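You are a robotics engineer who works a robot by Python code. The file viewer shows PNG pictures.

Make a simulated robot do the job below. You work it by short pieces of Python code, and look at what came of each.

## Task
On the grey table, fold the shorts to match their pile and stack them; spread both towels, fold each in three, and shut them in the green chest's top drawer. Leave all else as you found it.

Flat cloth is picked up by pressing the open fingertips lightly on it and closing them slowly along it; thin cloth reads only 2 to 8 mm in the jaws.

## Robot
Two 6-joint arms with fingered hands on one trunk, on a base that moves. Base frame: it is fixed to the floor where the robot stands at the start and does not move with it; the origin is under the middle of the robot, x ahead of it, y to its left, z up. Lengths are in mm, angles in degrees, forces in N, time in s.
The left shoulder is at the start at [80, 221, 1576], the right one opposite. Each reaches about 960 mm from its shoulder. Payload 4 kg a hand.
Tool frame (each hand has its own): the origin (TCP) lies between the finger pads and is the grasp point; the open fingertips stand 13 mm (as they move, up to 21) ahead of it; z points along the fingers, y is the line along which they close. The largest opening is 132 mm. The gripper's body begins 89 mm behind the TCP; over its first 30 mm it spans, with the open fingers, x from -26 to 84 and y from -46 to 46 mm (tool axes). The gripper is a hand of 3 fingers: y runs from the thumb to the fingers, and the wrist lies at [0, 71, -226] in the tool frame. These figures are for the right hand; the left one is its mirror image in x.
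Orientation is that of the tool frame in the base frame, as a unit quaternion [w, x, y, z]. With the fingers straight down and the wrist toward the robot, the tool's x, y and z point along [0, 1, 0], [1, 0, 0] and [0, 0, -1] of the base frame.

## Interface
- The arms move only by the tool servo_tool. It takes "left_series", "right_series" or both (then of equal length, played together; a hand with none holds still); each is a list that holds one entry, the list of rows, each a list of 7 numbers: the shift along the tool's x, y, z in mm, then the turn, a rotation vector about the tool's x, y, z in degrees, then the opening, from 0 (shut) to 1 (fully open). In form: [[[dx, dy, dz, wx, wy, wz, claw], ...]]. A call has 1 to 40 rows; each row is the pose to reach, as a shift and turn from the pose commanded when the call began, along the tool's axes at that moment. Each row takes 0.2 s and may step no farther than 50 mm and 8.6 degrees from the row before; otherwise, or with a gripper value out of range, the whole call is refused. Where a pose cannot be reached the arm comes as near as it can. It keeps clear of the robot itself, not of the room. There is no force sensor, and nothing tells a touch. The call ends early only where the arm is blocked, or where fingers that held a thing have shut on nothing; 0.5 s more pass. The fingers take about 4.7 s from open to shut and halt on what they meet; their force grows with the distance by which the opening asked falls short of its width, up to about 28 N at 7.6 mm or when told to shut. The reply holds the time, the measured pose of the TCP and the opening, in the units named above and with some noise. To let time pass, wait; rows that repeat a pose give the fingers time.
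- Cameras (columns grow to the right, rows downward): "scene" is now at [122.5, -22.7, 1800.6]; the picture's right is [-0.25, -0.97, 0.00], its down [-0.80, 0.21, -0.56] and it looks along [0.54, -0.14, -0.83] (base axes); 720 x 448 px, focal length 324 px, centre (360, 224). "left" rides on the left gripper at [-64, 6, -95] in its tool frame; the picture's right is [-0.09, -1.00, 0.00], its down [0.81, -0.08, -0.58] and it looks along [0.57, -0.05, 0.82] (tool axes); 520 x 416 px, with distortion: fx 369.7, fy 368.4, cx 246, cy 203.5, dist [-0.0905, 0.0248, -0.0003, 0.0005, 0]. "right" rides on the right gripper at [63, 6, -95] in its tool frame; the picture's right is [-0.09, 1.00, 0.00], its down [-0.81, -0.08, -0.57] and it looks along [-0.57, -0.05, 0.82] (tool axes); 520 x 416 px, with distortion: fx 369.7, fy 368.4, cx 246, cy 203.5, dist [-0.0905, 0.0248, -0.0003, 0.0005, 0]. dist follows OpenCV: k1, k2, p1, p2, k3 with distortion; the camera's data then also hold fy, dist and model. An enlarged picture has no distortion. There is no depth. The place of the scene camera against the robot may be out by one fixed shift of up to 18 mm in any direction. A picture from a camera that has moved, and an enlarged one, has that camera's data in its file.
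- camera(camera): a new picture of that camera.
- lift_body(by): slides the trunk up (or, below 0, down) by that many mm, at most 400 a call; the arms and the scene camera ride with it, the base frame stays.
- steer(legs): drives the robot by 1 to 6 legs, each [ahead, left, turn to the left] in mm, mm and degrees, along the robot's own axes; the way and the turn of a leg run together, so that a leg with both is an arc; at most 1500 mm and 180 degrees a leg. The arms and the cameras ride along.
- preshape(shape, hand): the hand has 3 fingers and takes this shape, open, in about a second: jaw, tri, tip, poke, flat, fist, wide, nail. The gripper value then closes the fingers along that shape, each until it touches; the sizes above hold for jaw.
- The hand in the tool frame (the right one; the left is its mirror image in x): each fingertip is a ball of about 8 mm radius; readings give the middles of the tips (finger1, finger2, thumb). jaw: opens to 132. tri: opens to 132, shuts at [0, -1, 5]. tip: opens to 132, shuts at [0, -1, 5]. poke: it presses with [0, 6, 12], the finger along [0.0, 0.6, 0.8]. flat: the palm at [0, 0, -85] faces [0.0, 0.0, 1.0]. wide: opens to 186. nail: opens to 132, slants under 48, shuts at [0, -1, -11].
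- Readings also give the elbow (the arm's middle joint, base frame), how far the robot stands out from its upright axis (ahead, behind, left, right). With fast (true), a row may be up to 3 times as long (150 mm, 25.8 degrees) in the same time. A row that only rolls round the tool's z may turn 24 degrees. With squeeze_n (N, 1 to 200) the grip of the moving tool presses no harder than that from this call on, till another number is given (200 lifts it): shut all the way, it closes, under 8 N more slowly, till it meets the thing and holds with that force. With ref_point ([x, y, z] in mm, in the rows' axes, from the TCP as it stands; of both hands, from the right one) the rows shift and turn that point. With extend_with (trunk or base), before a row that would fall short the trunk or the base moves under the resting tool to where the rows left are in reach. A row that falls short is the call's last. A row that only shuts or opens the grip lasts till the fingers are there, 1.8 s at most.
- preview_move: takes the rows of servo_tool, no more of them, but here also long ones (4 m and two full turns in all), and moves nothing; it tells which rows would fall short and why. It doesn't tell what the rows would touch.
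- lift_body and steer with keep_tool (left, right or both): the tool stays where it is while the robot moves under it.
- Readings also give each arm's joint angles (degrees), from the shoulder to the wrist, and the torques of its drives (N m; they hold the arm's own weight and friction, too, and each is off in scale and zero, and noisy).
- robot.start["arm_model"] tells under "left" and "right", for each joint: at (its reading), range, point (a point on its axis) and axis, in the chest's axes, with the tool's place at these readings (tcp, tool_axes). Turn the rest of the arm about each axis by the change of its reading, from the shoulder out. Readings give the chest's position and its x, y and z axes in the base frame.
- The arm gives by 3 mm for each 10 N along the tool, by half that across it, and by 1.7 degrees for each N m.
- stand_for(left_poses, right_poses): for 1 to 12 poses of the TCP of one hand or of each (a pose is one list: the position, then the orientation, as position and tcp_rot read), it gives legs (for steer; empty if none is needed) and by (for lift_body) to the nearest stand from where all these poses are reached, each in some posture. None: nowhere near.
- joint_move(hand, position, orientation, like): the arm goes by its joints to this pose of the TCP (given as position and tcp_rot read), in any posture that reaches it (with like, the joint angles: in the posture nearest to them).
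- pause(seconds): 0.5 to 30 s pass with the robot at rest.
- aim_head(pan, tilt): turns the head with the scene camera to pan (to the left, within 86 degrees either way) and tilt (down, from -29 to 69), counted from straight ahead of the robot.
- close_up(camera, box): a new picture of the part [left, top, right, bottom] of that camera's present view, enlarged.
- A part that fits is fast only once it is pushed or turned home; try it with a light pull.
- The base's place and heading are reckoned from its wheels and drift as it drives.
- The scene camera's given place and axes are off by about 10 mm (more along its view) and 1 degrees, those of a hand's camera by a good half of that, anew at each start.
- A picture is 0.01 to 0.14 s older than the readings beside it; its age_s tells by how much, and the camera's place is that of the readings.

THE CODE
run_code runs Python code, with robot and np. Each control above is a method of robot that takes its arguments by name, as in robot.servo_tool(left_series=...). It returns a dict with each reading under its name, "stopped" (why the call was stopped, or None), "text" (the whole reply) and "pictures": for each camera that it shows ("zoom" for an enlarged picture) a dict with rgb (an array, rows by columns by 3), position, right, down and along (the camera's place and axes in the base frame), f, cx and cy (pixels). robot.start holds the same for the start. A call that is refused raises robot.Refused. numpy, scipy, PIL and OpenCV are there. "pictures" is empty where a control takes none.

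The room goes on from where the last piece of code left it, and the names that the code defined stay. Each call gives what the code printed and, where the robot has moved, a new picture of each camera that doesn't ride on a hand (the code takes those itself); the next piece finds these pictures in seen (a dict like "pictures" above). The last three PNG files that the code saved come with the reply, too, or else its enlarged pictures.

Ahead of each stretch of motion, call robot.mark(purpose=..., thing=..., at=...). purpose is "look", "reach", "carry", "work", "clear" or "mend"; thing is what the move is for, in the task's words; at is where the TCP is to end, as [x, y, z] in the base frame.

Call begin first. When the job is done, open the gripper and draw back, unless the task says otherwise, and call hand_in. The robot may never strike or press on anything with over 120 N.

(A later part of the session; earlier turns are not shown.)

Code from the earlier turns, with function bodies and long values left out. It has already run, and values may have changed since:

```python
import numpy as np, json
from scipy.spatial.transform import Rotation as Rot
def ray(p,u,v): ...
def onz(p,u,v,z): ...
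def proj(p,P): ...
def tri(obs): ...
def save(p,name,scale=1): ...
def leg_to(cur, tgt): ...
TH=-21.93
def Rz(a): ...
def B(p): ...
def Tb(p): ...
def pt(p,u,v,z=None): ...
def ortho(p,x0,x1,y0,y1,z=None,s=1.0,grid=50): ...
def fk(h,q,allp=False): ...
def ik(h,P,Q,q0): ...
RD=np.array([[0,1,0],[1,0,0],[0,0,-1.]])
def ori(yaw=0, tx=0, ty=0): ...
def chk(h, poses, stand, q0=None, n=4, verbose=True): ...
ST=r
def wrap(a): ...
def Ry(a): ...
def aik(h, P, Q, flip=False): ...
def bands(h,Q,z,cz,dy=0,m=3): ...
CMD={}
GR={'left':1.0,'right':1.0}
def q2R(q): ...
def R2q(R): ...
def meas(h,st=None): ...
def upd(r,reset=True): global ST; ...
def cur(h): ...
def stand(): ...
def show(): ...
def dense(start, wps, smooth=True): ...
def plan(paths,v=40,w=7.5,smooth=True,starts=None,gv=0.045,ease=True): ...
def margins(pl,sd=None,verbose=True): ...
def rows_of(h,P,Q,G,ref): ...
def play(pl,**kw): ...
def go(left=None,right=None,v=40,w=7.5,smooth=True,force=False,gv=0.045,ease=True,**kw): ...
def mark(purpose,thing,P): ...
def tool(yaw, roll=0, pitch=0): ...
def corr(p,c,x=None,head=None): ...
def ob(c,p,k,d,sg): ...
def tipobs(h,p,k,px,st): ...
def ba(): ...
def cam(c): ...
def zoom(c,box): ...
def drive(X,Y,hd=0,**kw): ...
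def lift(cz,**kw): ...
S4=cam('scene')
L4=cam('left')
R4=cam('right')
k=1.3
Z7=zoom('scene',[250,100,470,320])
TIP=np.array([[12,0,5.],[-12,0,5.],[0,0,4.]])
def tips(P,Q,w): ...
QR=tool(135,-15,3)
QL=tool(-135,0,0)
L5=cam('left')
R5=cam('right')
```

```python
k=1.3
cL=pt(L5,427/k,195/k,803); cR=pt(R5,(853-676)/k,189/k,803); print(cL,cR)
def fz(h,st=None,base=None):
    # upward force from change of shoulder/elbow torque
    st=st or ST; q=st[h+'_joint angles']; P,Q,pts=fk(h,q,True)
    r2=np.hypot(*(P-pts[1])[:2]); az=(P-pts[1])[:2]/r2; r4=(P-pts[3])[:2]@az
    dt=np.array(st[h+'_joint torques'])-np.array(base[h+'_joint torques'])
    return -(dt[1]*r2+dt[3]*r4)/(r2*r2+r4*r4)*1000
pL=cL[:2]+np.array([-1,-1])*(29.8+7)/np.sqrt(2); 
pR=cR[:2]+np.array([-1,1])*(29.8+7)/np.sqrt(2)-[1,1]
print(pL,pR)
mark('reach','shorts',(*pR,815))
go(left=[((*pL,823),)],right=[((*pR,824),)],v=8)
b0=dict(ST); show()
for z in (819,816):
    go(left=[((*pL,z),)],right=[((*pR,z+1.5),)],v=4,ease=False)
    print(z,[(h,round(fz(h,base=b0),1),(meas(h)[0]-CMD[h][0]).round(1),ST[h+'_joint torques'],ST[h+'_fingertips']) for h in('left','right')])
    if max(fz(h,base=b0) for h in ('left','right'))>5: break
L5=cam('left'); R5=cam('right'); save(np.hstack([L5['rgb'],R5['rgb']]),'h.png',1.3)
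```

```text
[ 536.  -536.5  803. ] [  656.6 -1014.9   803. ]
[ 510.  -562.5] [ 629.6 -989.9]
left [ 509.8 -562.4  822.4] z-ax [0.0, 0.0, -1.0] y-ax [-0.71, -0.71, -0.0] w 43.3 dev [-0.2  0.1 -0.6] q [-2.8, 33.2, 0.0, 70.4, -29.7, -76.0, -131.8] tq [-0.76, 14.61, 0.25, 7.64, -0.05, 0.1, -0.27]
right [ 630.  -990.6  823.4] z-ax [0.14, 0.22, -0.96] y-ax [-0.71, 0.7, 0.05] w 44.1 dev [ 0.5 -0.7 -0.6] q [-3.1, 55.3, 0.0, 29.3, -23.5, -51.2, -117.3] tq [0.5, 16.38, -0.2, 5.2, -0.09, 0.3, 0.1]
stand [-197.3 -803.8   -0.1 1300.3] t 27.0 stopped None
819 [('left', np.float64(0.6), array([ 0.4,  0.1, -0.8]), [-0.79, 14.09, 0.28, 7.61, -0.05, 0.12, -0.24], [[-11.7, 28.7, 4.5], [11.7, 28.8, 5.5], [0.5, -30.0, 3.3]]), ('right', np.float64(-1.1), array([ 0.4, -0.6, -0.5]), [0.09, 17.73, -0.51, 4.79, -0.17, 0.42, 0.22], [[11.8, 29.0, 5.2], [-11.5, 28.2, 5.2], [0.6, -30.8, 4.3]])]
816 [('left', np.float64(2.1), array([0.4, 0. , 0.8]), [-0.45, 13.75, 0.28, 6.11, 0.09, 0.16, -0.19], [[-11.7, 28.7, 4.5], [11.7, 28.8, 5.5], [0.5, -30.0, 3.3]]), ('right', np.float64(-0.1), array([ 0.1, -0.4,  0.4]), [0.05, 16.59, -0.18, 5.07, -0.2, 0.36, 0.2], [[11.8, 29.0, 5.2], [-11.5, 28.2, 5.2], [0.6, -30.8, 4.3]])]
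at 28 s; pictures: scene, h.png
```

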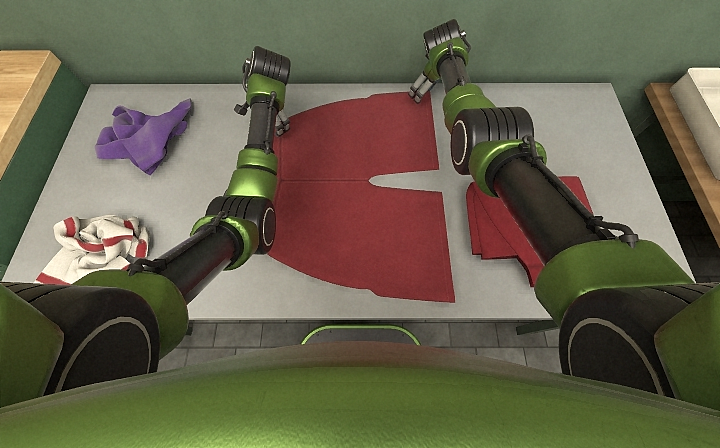

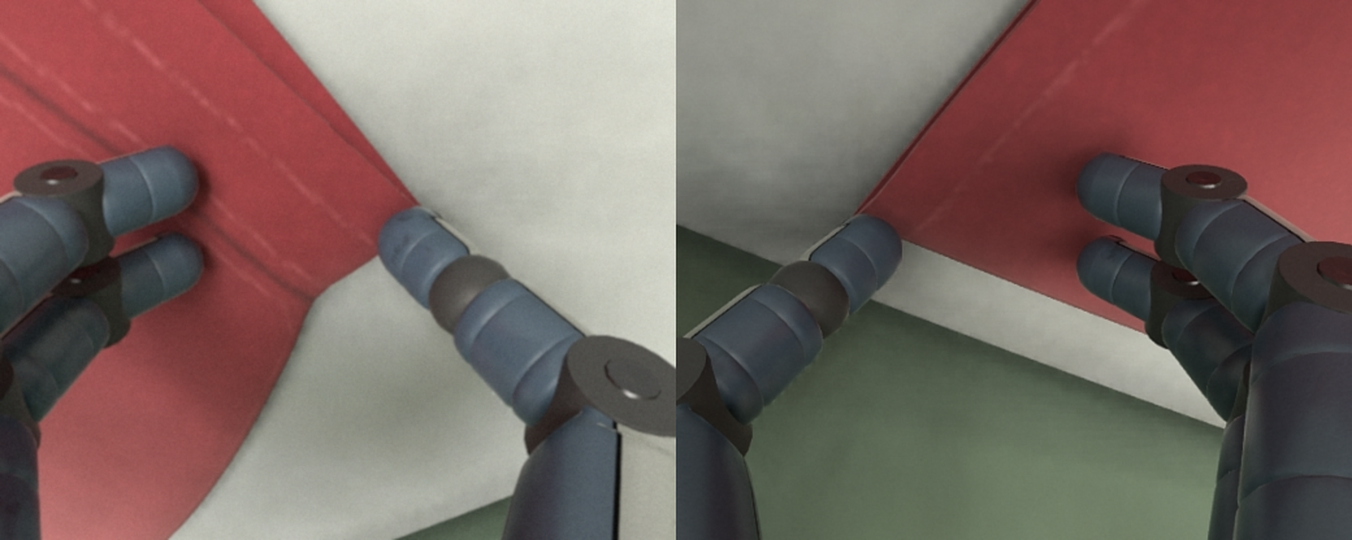

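```python
def hp(name='h.png',k=1.3):
    global HL,HR
    HL=cam('left'); HR=cam('right'); save(np.hstack([HL['rgb'],HR['rgb']]),name,k)
def rep(b): print([(h,round(float(fz(h,base=b)),1),meas(h)[0].round(1).tolist(),(meas(h)[0]-cur(h)[0]).round(1).tolist(),ST[h+'_grip_width']) for h in('left','right')])
go(left=[((*pL,814),)],right=[((*pR,814.5),)],v=4,ease=False); rep(b0); show()
```

```text
[('left', 3.7, [510.3, -562.7, 816.3], [0.3, -0.2, 2.3], 43.3), ('right', 2.2, [630.4, -990.6, 817.6], [0.8, -0.7, 3.1], 42.2)]
left [ 510.3 -562.7  816.3] z-ax [0.0, 0.0, -1.0] y-ax [-0.71, -0.71, 0.0] w 43.3 dev [ 0.3 -0.2  2.3] q [-2.8, 33.4, 0.0, 68.8, -29.7, -74.9, -131.1] tq [-0.65, 12.89, 0.26, 5.18, 0.17, 0.11, -0.22]
right [ 630.4 -990.6  817.6] z-ax [0.15, 0.22, -0.96] y-ax [-0.71, 0.7, 0.05] w 42.2 dev [ 0.8 -0.7  3.1] q [-3.1, 57.3, 0.0, 24.0, -24.7, -48.2, -115.6] tq [-0.84, 14.9, -0.03, 4.04, -0.12, 0.19, 0.17]
stand [-199.2 -804.    -0.1 1300.5] t 28.9 stopped None
at 29 s; pictures: scene
```

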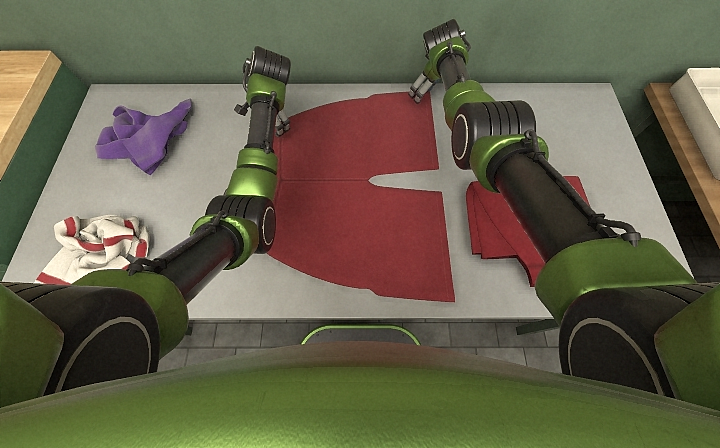

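```python
def pinch(hands,frac=0.7,dz=0,step=0.04,hold=2,**kw):
    # close along the cloth; frac>0 keeps the fingers still, frac<0 the thumb
    n=int(np.ceil(max(GR[h] for h in hands)/step)); pl={}
    for h in hands:
        P,Q=cur(h); y=Q[:,1].copy(); y[2]=0; y/=np.linalg.norm(y); fr=frac[h] if isinstance(frac,dict) else frac
        s=np.r_[np.arange(1,n+1)/n,np.ones(hold)]
        d=y*(GR[h]*132-6)/2*fr+[0,0,dz]
        pl[h]=(P+s[:,None]*d,np.repeat(Q[None],len(s),0),GR[h]*(1-s))
    return play(pl,**kw)
mark('work','shorts',(619,-979,815))
pinch(['left','right'],0.8); rep(b0); print(ST['left_fingertips'],ST['right_fingertips']); hp()
```

```text
[('left', 5.2, [500.6, -572.6, 816.4], [0.8, 0.2, 2.4], 0.0), ('right', 1.9, [619.0, -980.3, 815.7], [-0.2, -0.6, 1.2], 9.9)]
[[-11.9, 1.2, 4.6], [12.1, 2.3, 5.1], [-0.7, -2.6, 3.2]] [[12.5, 7.3, 1.8], [-11.6, 5.3, 1.7], [0.7, -3.9, -0.5]]
at 32 s; pictures: scene, h.png
```

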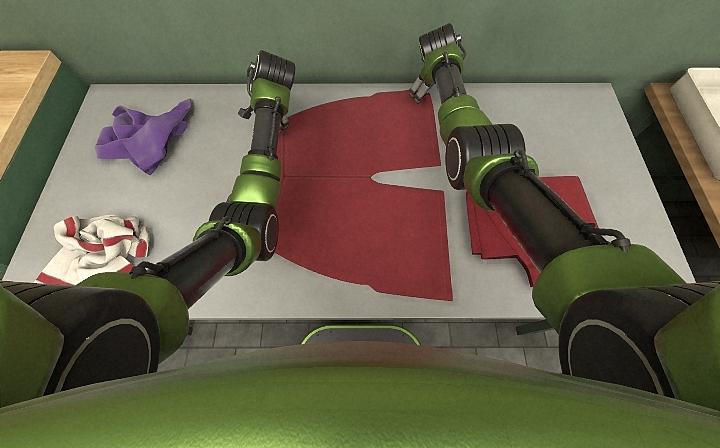

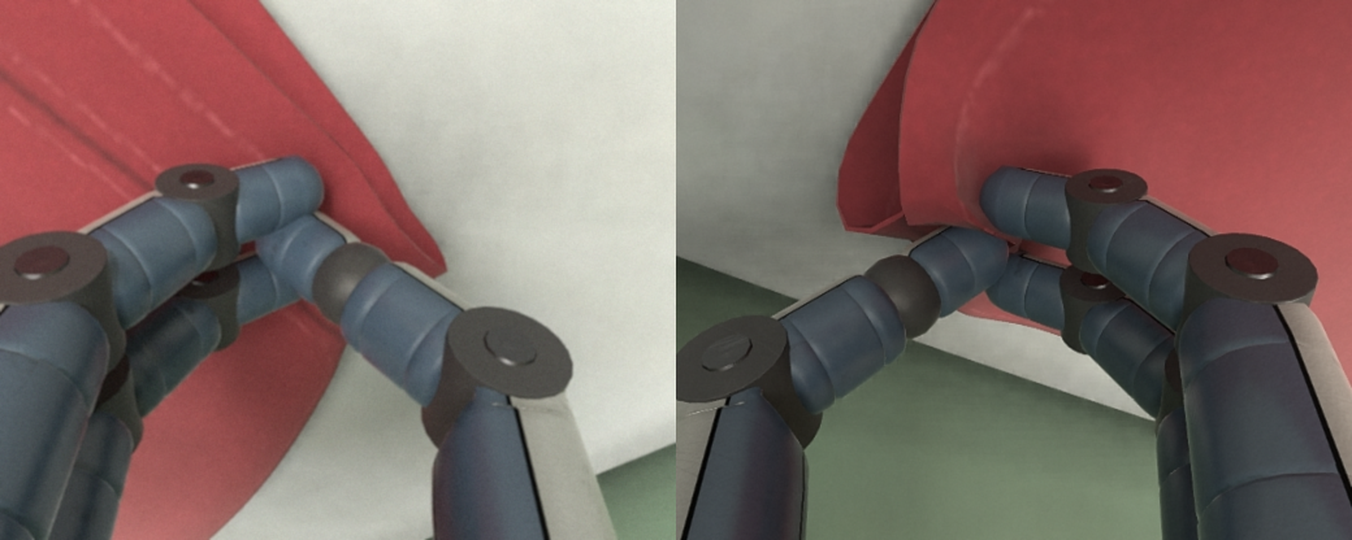

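```python
a=zoom('left',[130,80,400,300]); b=zoom('right',[90,60,360,280]); save(np.hstack([a['rgb'],b['rgb']]),'h.png',1.3)
c=zoom('scene',[390,60,460,120]); save(c,'z.png')
k=1.3; print(pt(HL,447/k,273/k,803), pt(HL,348/k,345/k,803))
```

```text
[ 541.5 -552.1  803. ] [ 545.8 -591.   803. ]
at 32 s; pictures: h.png, z.png
```

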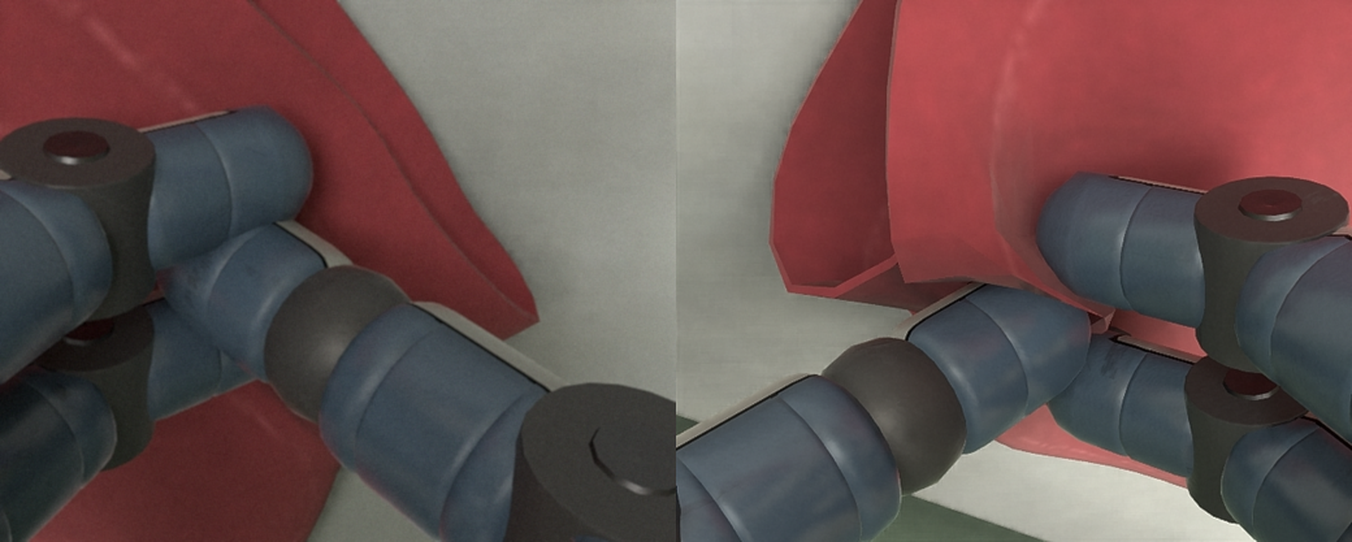

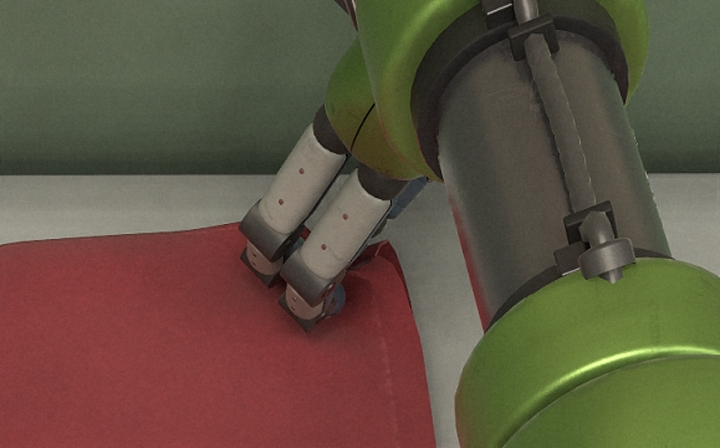

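```python
def lean(w,dh=1.8): return float(np.degrees(np.arcsin(min(dh/(w+16.6),0.12))))
def pinch2(spec,step=0.04,hold=2,**kw):
    # spec: hand -> dict(yaw,roll,frac,dh,dz); keeps thumb and fingers level while closing
    n=int(np.ceil(max(GR[h] for h in spec)/step)); pl={}
    for h,d in spec.items():
        P,Q=cur(h); y=Q[:,1].copy(); y[2]=0; y/=np.linalg.norm(y)
        s=np.r_[np.arange(1,n+1)/n,np.ones(hold)]; w0=GR[h]*132
        dd=y*(w0-6)/2*d.get('frac',0)+[0,0,d.get('dz',0)]
        l0=lean(w0,d.get('dh',1.8))
        Qs=np.array([Q@Rot.from_rotvec([-np.radians(lean(max(w0*(1-x),8),d.get('dh',1.8))-l0),0,0]).as_matrix() for x in s])
        pl[h]=(P+s[:,None]*dd,Qs,GR[h]*(1-s))
    return play(pl,**kw)
def ydir(yaw): return (Rz(yaw)@RD)[:,1]
yaw=-155; w=68; th=np.array([537,-579,0.]); P=th+ydir(yaw)*(w/2+8.8); QL=tool(yaw,0,lean(w))
mark('mend','shorts',(*P[:2],812))
go(left=[((500,-575,832),None,0.12),((P[0],P[1],832),QL,w/132)],v=15,gv=0.042)
bL=dict(ST); hp(); print(P, ST['left_fingertips'])
```

```text
[ 498.2 -597.1    0. ] [[-12.0, 41.9, 5.8], [12.6, 41.7, 5.7], [-0.3, -43.2, 5.0]]
at 35 s; pictures: scene, h.png
```

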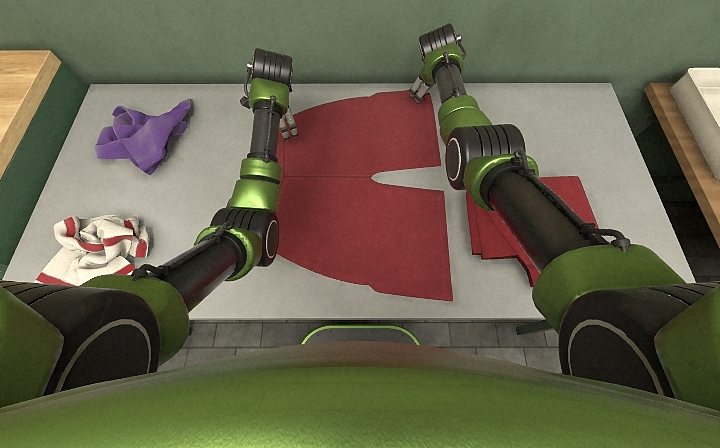

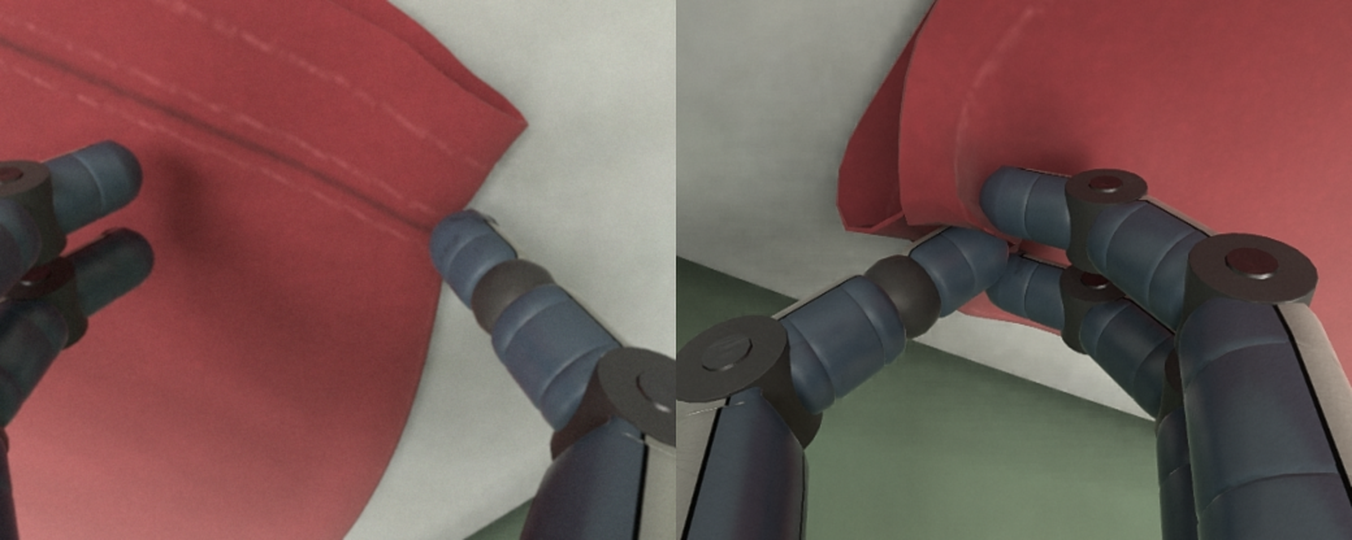

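```python
k=1.3; c1=pt(HL,528/k,125/k,803); c2=pt(HL,452/k,225/k,803); print(c1,c2)
th=np.array([(c1[0]+c2[0])/2+9,c1[1]-24,0.]); P=th+ydir(yaw)*(w/2+8.8); QL=tool(yaw,0,lean(w,3.2))
go(left=[((P[0],P[1],820),QL),((P[0],P[1],811.5),)],v=[10,5]); rep(bL); 
pinch2({'left':dict(frac=0.5,dh=3.2)}); rep(bL); print(ST['left_fingertips']); hp()
```

```text
[ 541.2 -549.6  803. ] [ 543.1 -584.3  803. ]
[('left', 3.6, [513.7, -590.9, 814.8], [1.3, 0.8, 3.3], 67.3), ('right', 0.1, [618.8, -980.2, 815.7], [-0.5, -0.5, 1.2], 9.9)]
[('left', 3.4, [499.4, -597.7, 812.8], [1.1, 0.5, 1.3], 14.1), ('right', -0.2, [619.0, -980.2, 815.7], [-0.3, -0.4, 1.2], 9.9)]
[[-11.5, 11.7, 3.2], [12.4, 10.2, 3.2], [-0.4, -7.3, 0.1]]
at 41 s; pictures: scene, h.png
```

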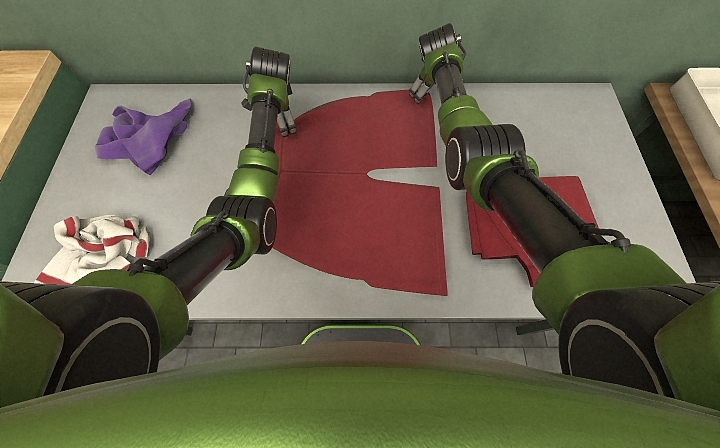

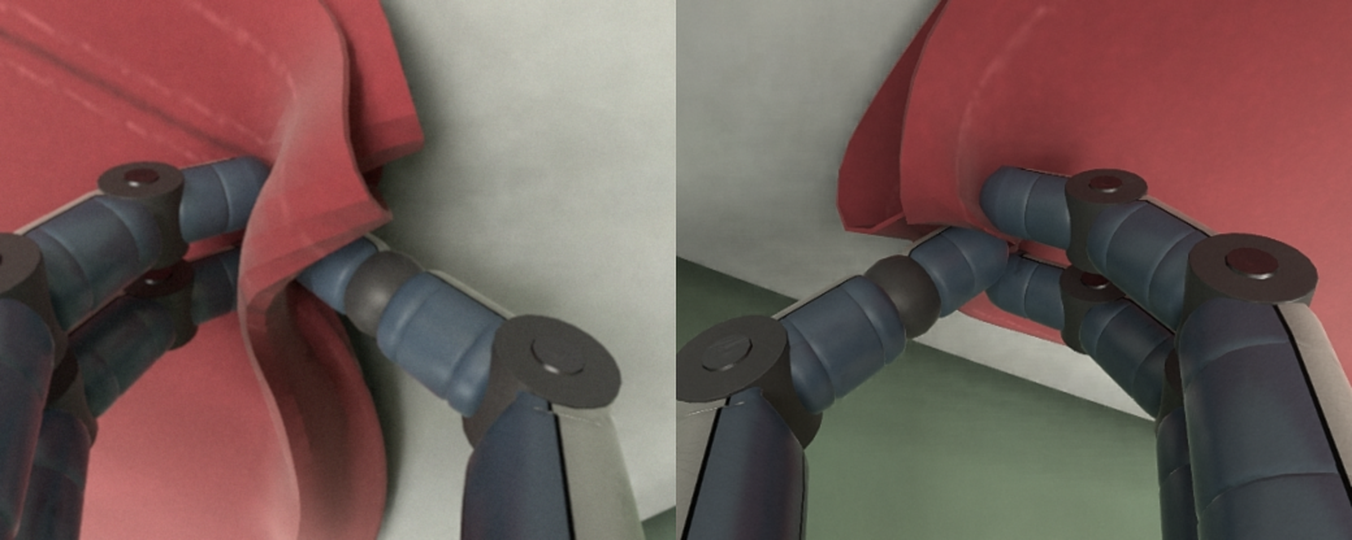

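```python
Z7=zoom('scene',[230,80,470,310]); save(ortho(Z7,-30,720,-1150,-480,z=805,s=1.2),'o3.png')
for h in ('left','right'): print(h,meas(h)[0], Tb(np.array(ST[h+'_position'])+np.array(ST[h+'_fingertips'])@q2R(ST[h+'_tcp_rot']).T))
```

```text
left [ 499.4 -597.7  812.8] [[ 483.6 -592.4  811. ]
 [ 495.1 -613.4  810.8]
 [ 505.8 -594.3  811.8]]
right [ 619.  -980.2  815.7] [[ 605.4 -983.1  811.1]
 [ 623.4 -968.2  817.3]
 [ 621.2 -983.5  815.8]]
at 41 s; pictures: o3.png
```

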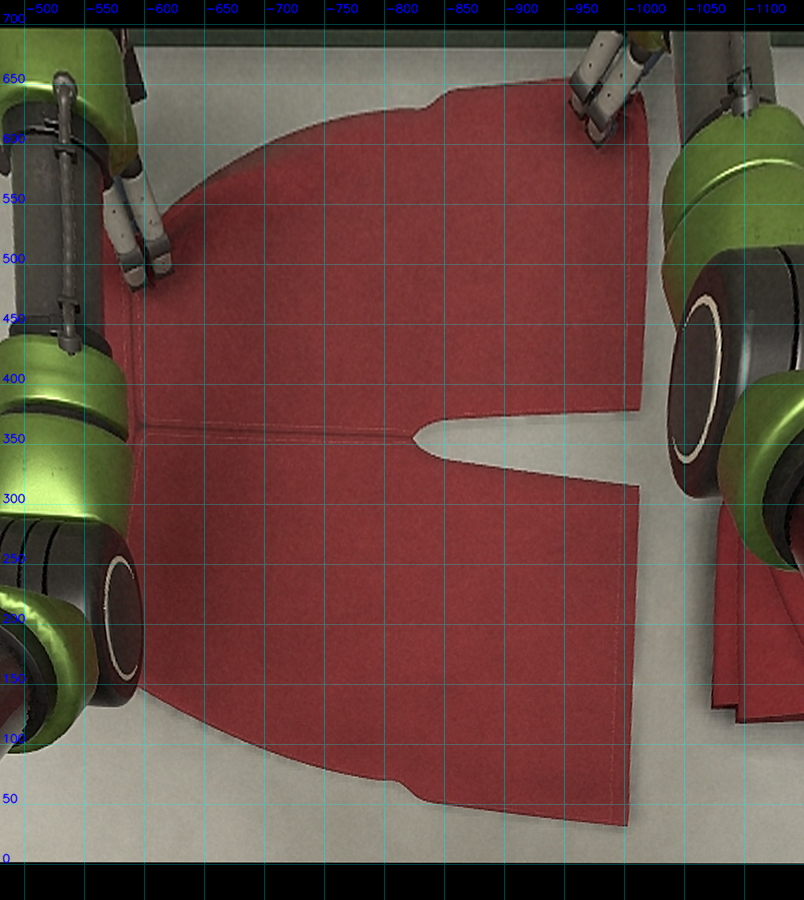

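```python
def tilt(Q,tx=0,ty=0): return Rot.from_rotvec(np.radians([ty,-tx,0.])).as_matrix()@Q
QL0=cur('left')[1]; QR0=cur('right')[1]
mark('work','shorts',(515,-976,990))
go(left=[((492,-597,838),tilt(QL0,5)),((470,-596,875),tilt(QL0,12)),((442,-595,902),tilt(QL0,20))],
   right=[((612,-980,850),QR0),((575,-978,925),tilt(QR0,5)),((515,-976,990),tilt(QR0,10))],v=[18,28,28])
show(); hp()
```

```text
left [ 442.3 -595.6  901.1] z-ax [0.24, -0.05, -0.97] y-ax [-0.89, -0.42, -0.19] w 12.9 dev [ 0.3 -0.6 -0.9] q [-3.8, 16.0, 0.0, 107.6, -17.1, -74.3, -151.2] tq [-0.37, 11.16, 0.32, 7.09, -0.02, 0.44, -0.3]
right [ 514.5 -976.   989.3] z-ax [0.31, 0.22, -0.92] y-ax [-0.71, 0.7, -0.07] w 9.9 dev [-0.5  0.  -0.7] q [-5.6, 31.9, 0.0, 98.5, -20.5, -85.3, -129.3] tq [0.21, 13.42, -0.36, 4.63, -0.25, 0.52, 0.2]
stand [-198.2 -803.8   -0.1 1300.3] t 43.7 stopped None
at 44 s; pictures: scene, h.png
```

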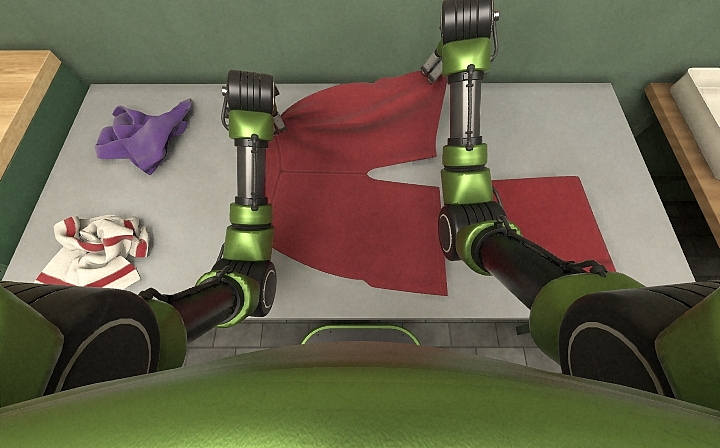

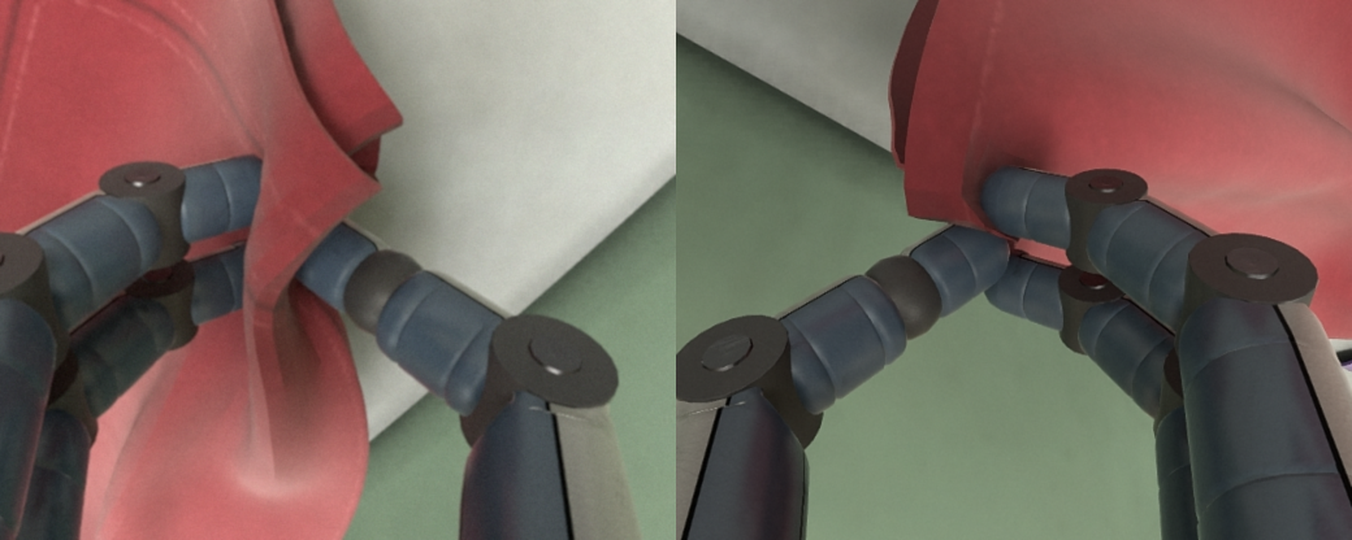

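```python
mark('work','shorts',(385,-976,990))
drive(-333,-804)
show(); hp()
Z7=zoom('scene',[230,40,490,290]); save(Z7,'z.png',1.5)
```

```text
drive [-131.    0.    0.] None [-329.6 -803.6    0.3 1300.3] [-331.5 -804.3    0. ]
left [ 310.3 -593.4  900.9] z-ax [0.24, -0.05, -0.97] y-ax [-0.89, -0.42, -0.19] w 12.9 dev None q [-3.8, 16.0, 0.0, 107.6, -17.1, -74.3, -151.2] tq [-0.52, 10.4, 0.25, 7.48, 0.01, 0.33, -0.34]
right [ 383.7 -973.7  988.9] z-ax [0.31, 0.22, -0.92] y-ax [-0.71, 0.7, -0.07] w 9.9 dev None q [-5.6, 31.9, 0.0, 98.5, -20.5, -85.2, -129.3] tq [0.32, 12.95, -0.33, 4.65, -0.25, 0.45, 0.07]
stand [-329.6 -803.6    0.3 1300.3] t 45.9 stopped None
at 47 s; pictures: scene, h.png, z.png
```

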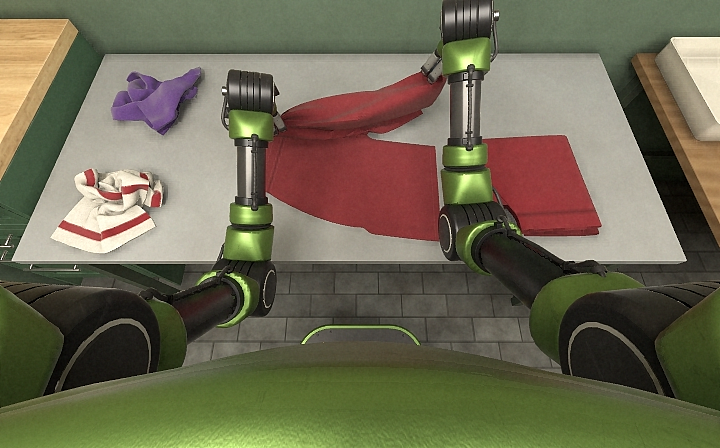

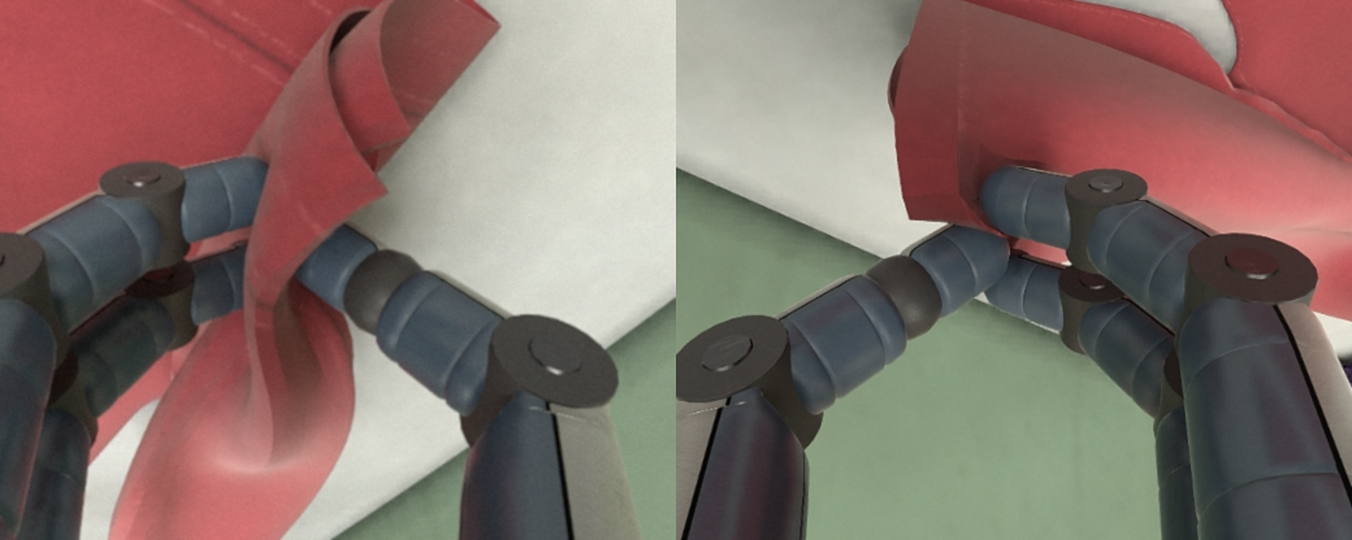

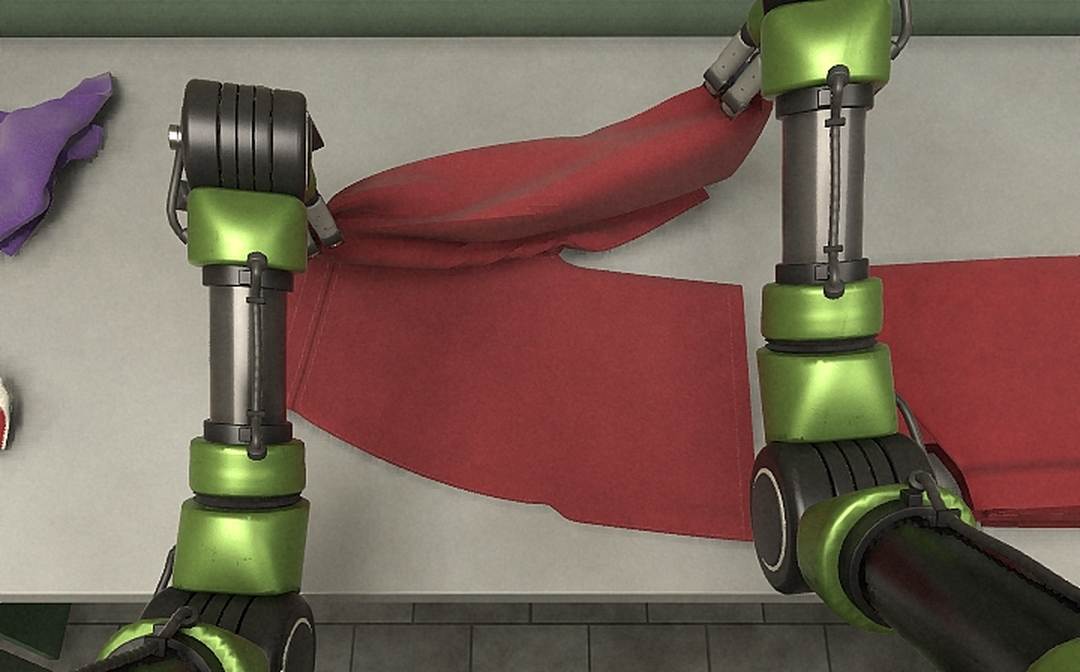

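```python
print('near hem outer',pt(Z7,755/1.5,541/1.5,804),'inner',pt(Z7,742/1.5,286/1.5,804),'notch',pt(Z7,550/1.5,504/1.5,804),'waistband low corner',pt(Z7,292/1.5,410/1.5,804))
QL1=cur('left')[1]; QR1=cur('right')[1]
L=[((280,-591,895),tilt(QL1,10)),((252,-588,868),tilt(QL1,22)),((234,-586,832),tilt(QL1,30))]
R=[((250,-967,975),tilt(QR1,8)),((140,-961,910),tilt(QR1,17)),((80,-957,832),tilt(QR1,22))]
pl=plan({'left':L,'right':R},v=[40,38,26]); m=margins(pl)
mark('work','shorts',(80,-957,832))
if min(x.min() for x in m.values())>0: play(pl)
show(); hp()
Z7=zoom('scene',[230,80,490,290]); save(Z7,'z.png',1.5)
```

```text
near hem outer [  32.9 -997.8  804. ] inner [  313.9 -1011.9   804. ] notch [  69.1 -813.   804. ] waistband low corner [ 167.7 -563.9  804. ]
left 13 rows; min margin 21.2 at row 0 [ 307.6 -593.2  900.8] [  -4.   16.  107.  -17.  -73. -151.] end q [  -5.  -14.  115.  -44.  -27. -117.] 
right 13 rows; min margin 8.1 at row 7 [ 141.9 -961.1  911.7] [ -16.  -19.  139.  -34.  -64. -111.] end q [-24. -35. 132. -56. -50. -80.] 
left [ 233.7 -586.1  832.4] z-ax [0.69, -0.05, -0.72] y-ax [-0.67, -0.42, -0.61] w 12.2 dev [-0.3 -0.1  0.4] q [-4.3, -14.7, 0.0, 115.0, -43.1, -26.5, -117.8] tq [0.13, 4.29, 0.27, 8.0, 0.03, 0.47, -0.31]
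right [  79.5 -956.4  832. ] z-ax [0.63, 0.22, -0.74] y-ax [-0.64, 0.7, -0.33] w 9.5 dev [-0.5  0.6 -0. ] q [-25.0, -35.0, 0.0, 132.1, -55.4, -50.0, -80.8] tq [0.31, -0.8, -0.19, 5.93, -0.46, 0.24, 0.01]
stand [-333.4 -803.8    0.3 1300.3] t 50.4 stopped None
at 50 s; pictures: scene, h.png, z.png
```

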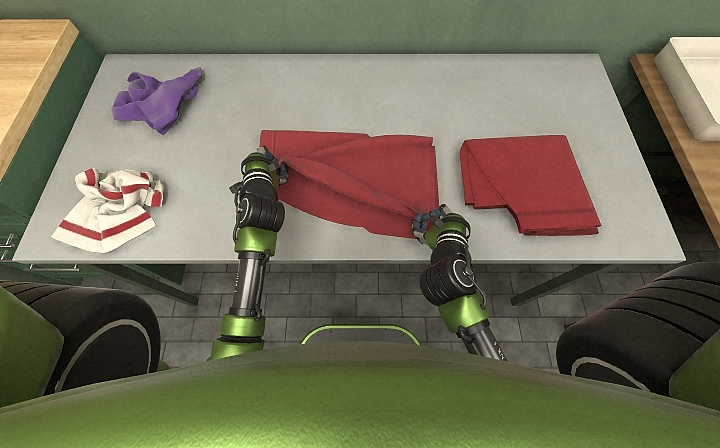

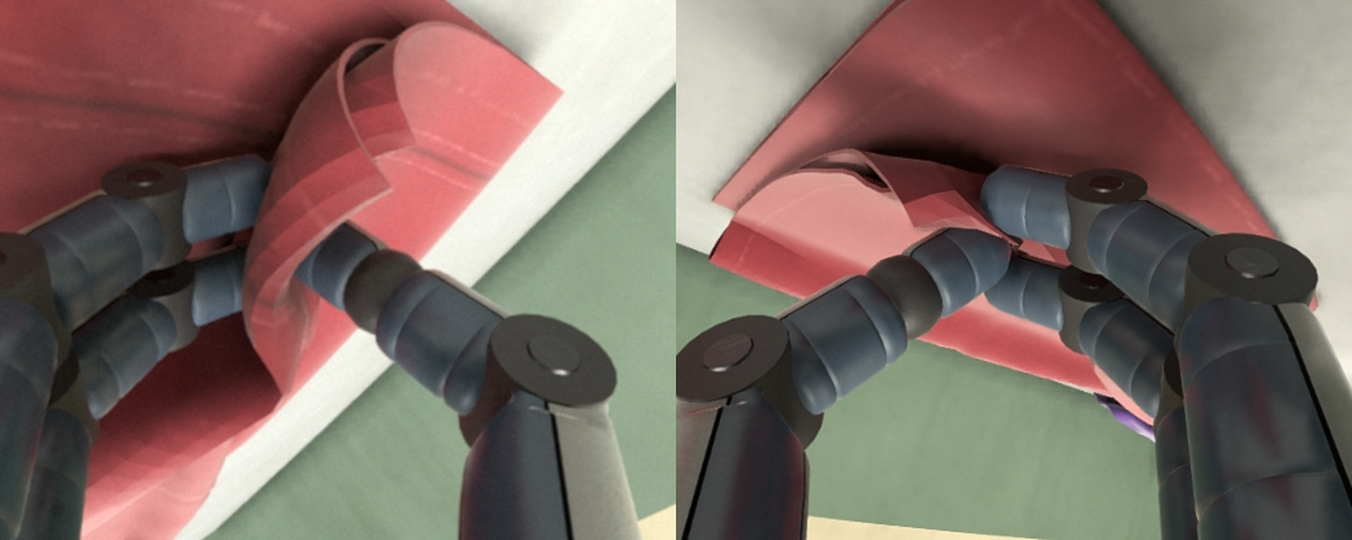

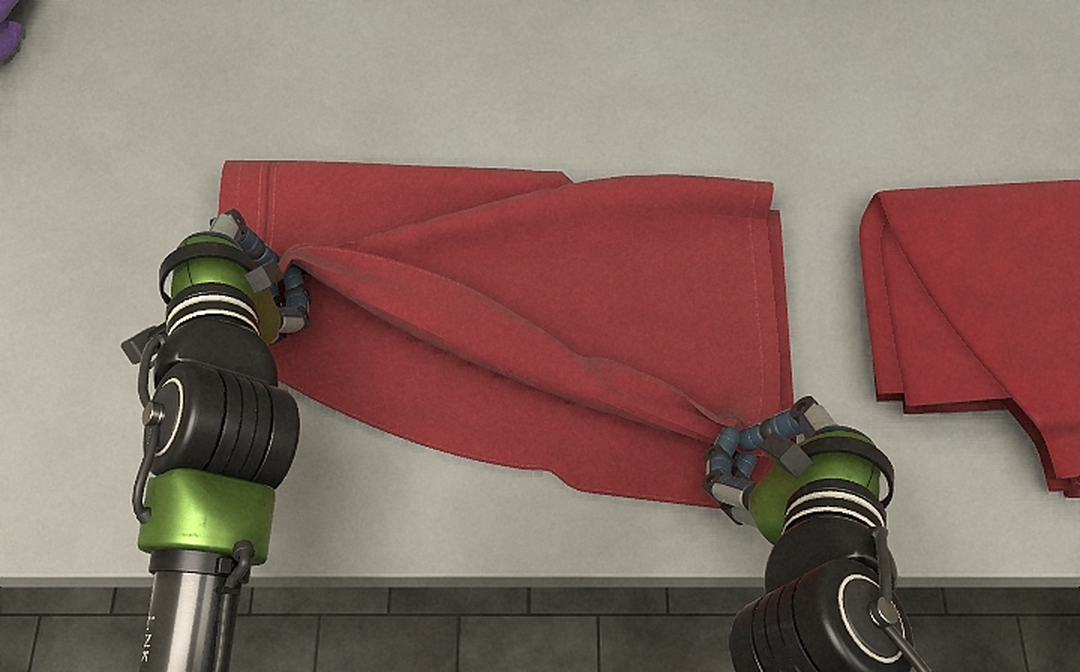

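```python
save(ortho(Z7,-30,450,-1400,-480,z=808,s=1.4),'o3.png')
QL2=cur('left')[1]; QR2=cur('right')[1]
mark('work','shorts',(54,-966,828))
go(right=[((54,-966,828),)],v=15)
mark('clear','shorts',(140,-590,850))
y=QL2[:,1]; P=cur('left')[0]
go(left=[(P+[-8,0,4],None,0.17),((190,-588,835),None,0.25),((140,-590,850),None,0.25)],v=15,gv=0.045)
show(); hp()
Z7=zoom('scene',[230,80,490,290]); save(Z7,'z.png',1.5)
```

```text
left [ 139.4 -589.7  850. ] z-ax [0.69, -0.05, -0.72] y-ax [-0.67, -0.42, -0.61] w 31.9 dev [-0.6  0.3  0. ] q [-7.6, -29.5, 0.0, 128.2, -50.4, -27.7, -110.3] tq [-0.89, 0.53, 0.26, 8.43, 0.08, 0.29, -0.24]
right [  52.9 -965.7  828.3] z-ax [0.63, 0.22, -0.74] y-ax [-0.64, 0.7, -0.33] w 9.1 dev [-1.1  0.3  0.3] q [-26.2, -39.8, 0.0, 133.5, -58.6, -49.1, -76.2] tq [0.29, -2.03, 0.05, 5.62, -0.41, 0.26, 0.13]
stand [-334.  -803.8    0.3 1300.3] t 54.5 stopped None
at 55 s; pictures: scene, o3.png, h.png, z.png
```

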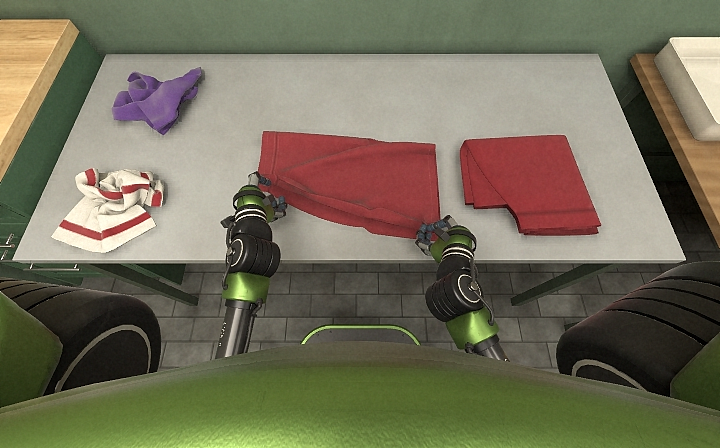

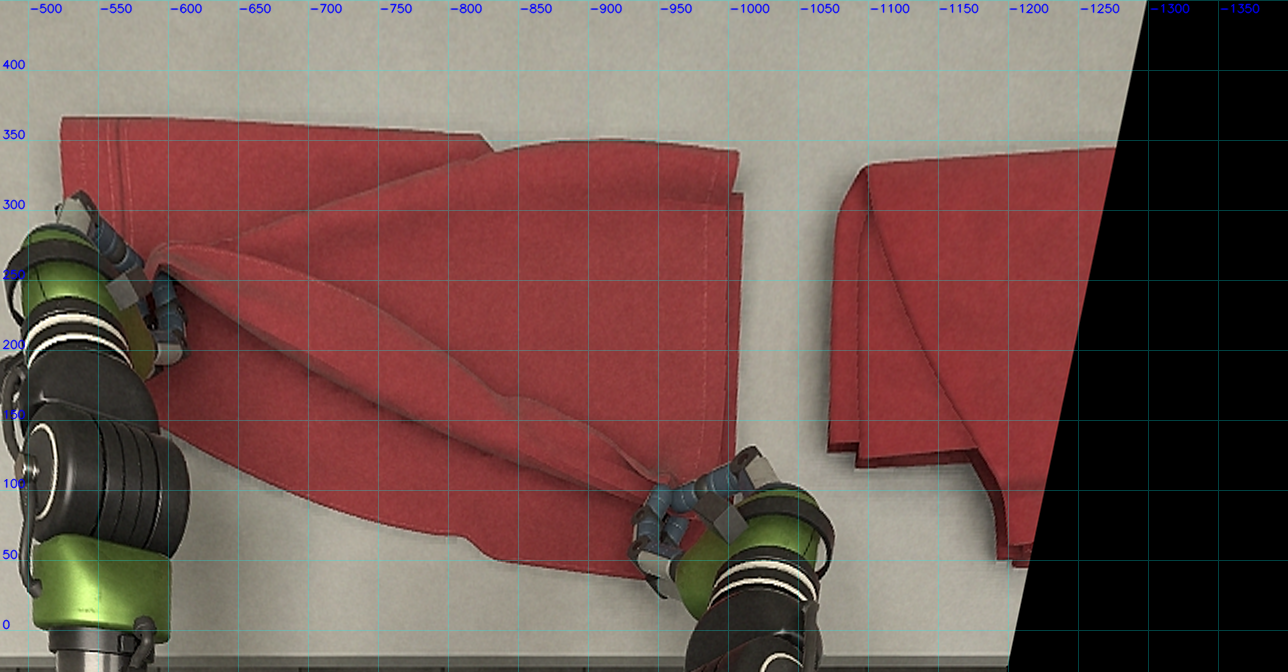

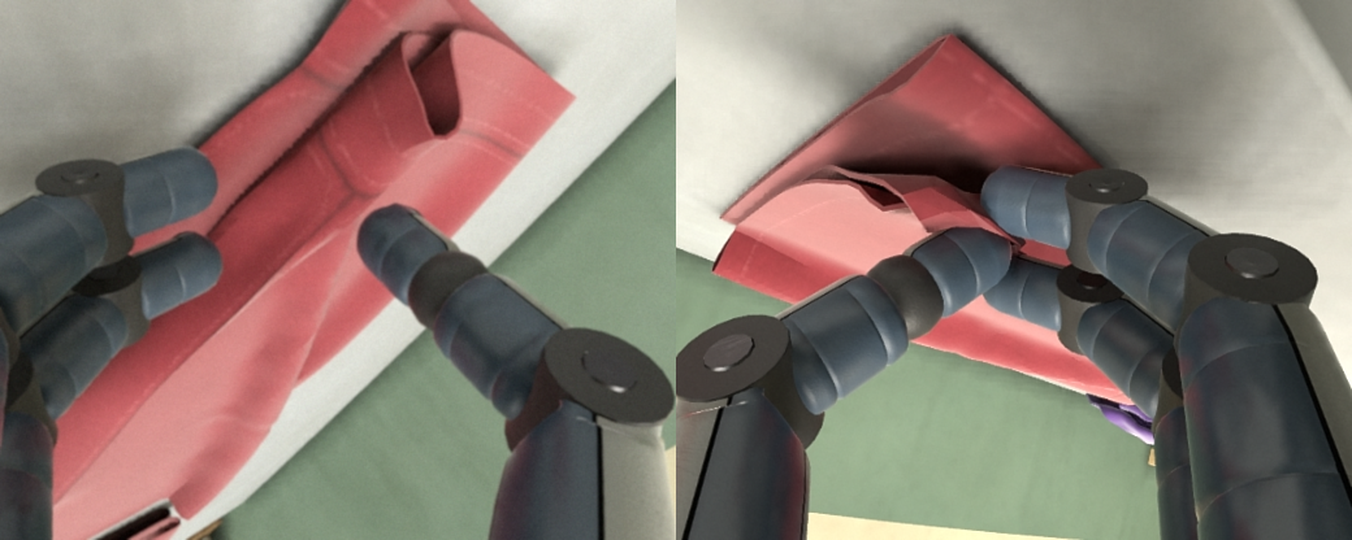

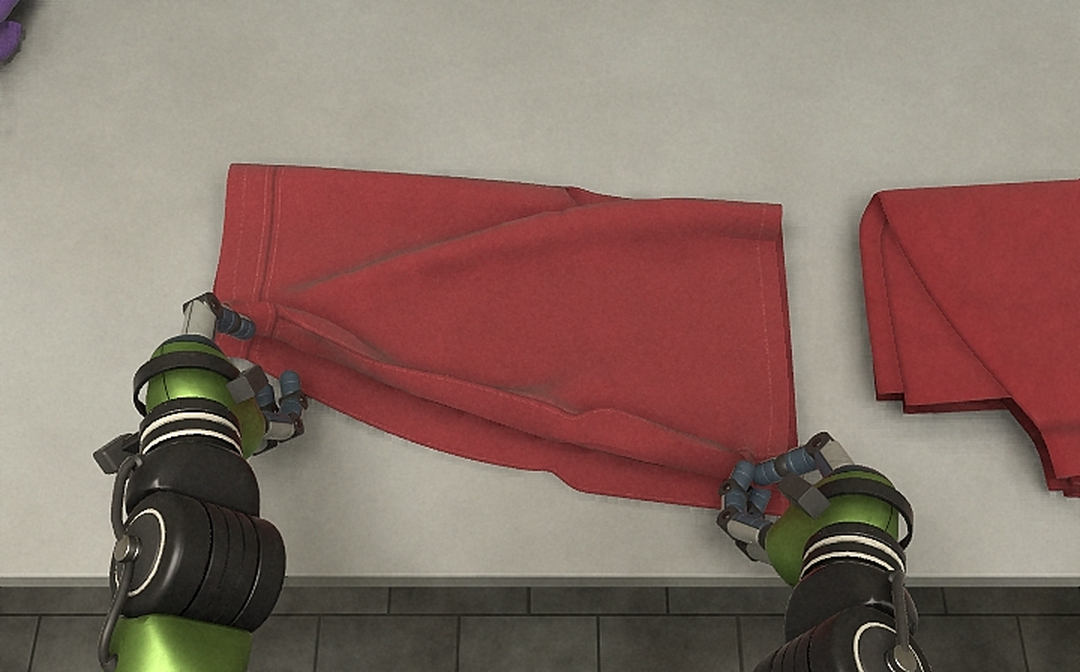

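```python
P=cur('right')[0]
mark('clear','shorts',(0,-985,860))
R=[(P+[-3,-1,2],None,0.17),((25,-975,838),None,0.25),((5,-990,875),tilt(QR2,-12),0.25)]
pl=plan({'right':R},v=15); m=margins(pl)
if m['right'].min()>0: play(pl)
show(); hp()
Z7=zoom('scene',[230,80,490,290]); save(Z7,'z.png',1.5)
```

```text
right 11 rows; min margin -1.2 at row 10 [   5. -990.  875.] [ -17.  -43.  148.  -37.  -59. -103.] end q [ -17.  -43.  148.  -37.  -59. -103.] 
left [ 139.4 -589.7  850. ] z-ax [0.69, -0.05, -0.72] y-ax [-0.67, -0.42, -0.61] w 31.9 dev [-0.6  0.3  0. ] q [-7.6, -29.5, 0.0, 128.2, -50.4, -27.7, -110.3] tq [-0.89, 0.53, 0.26, 8.43, 0.08, 0.29, -0.24]
right [  52.9 -965.7  828.3] z-ax [0.63, 0.22, -0.74] y-ax [-0.64, 0.7, -0.33] w 9.1 dev [-1.1  0.3  0.3] q [-26.2, -39.8, 0.0, 133.5, -58.6, -49.1, -76.2] tq [0.29, -2.03, 0.05, 5.62, -0.41, 0.26, 0.13]
stand [-334.  -803.8    0.3 1300.3] t 54.5 stopped None
at 55 s; pictures: h.png, z.png
```

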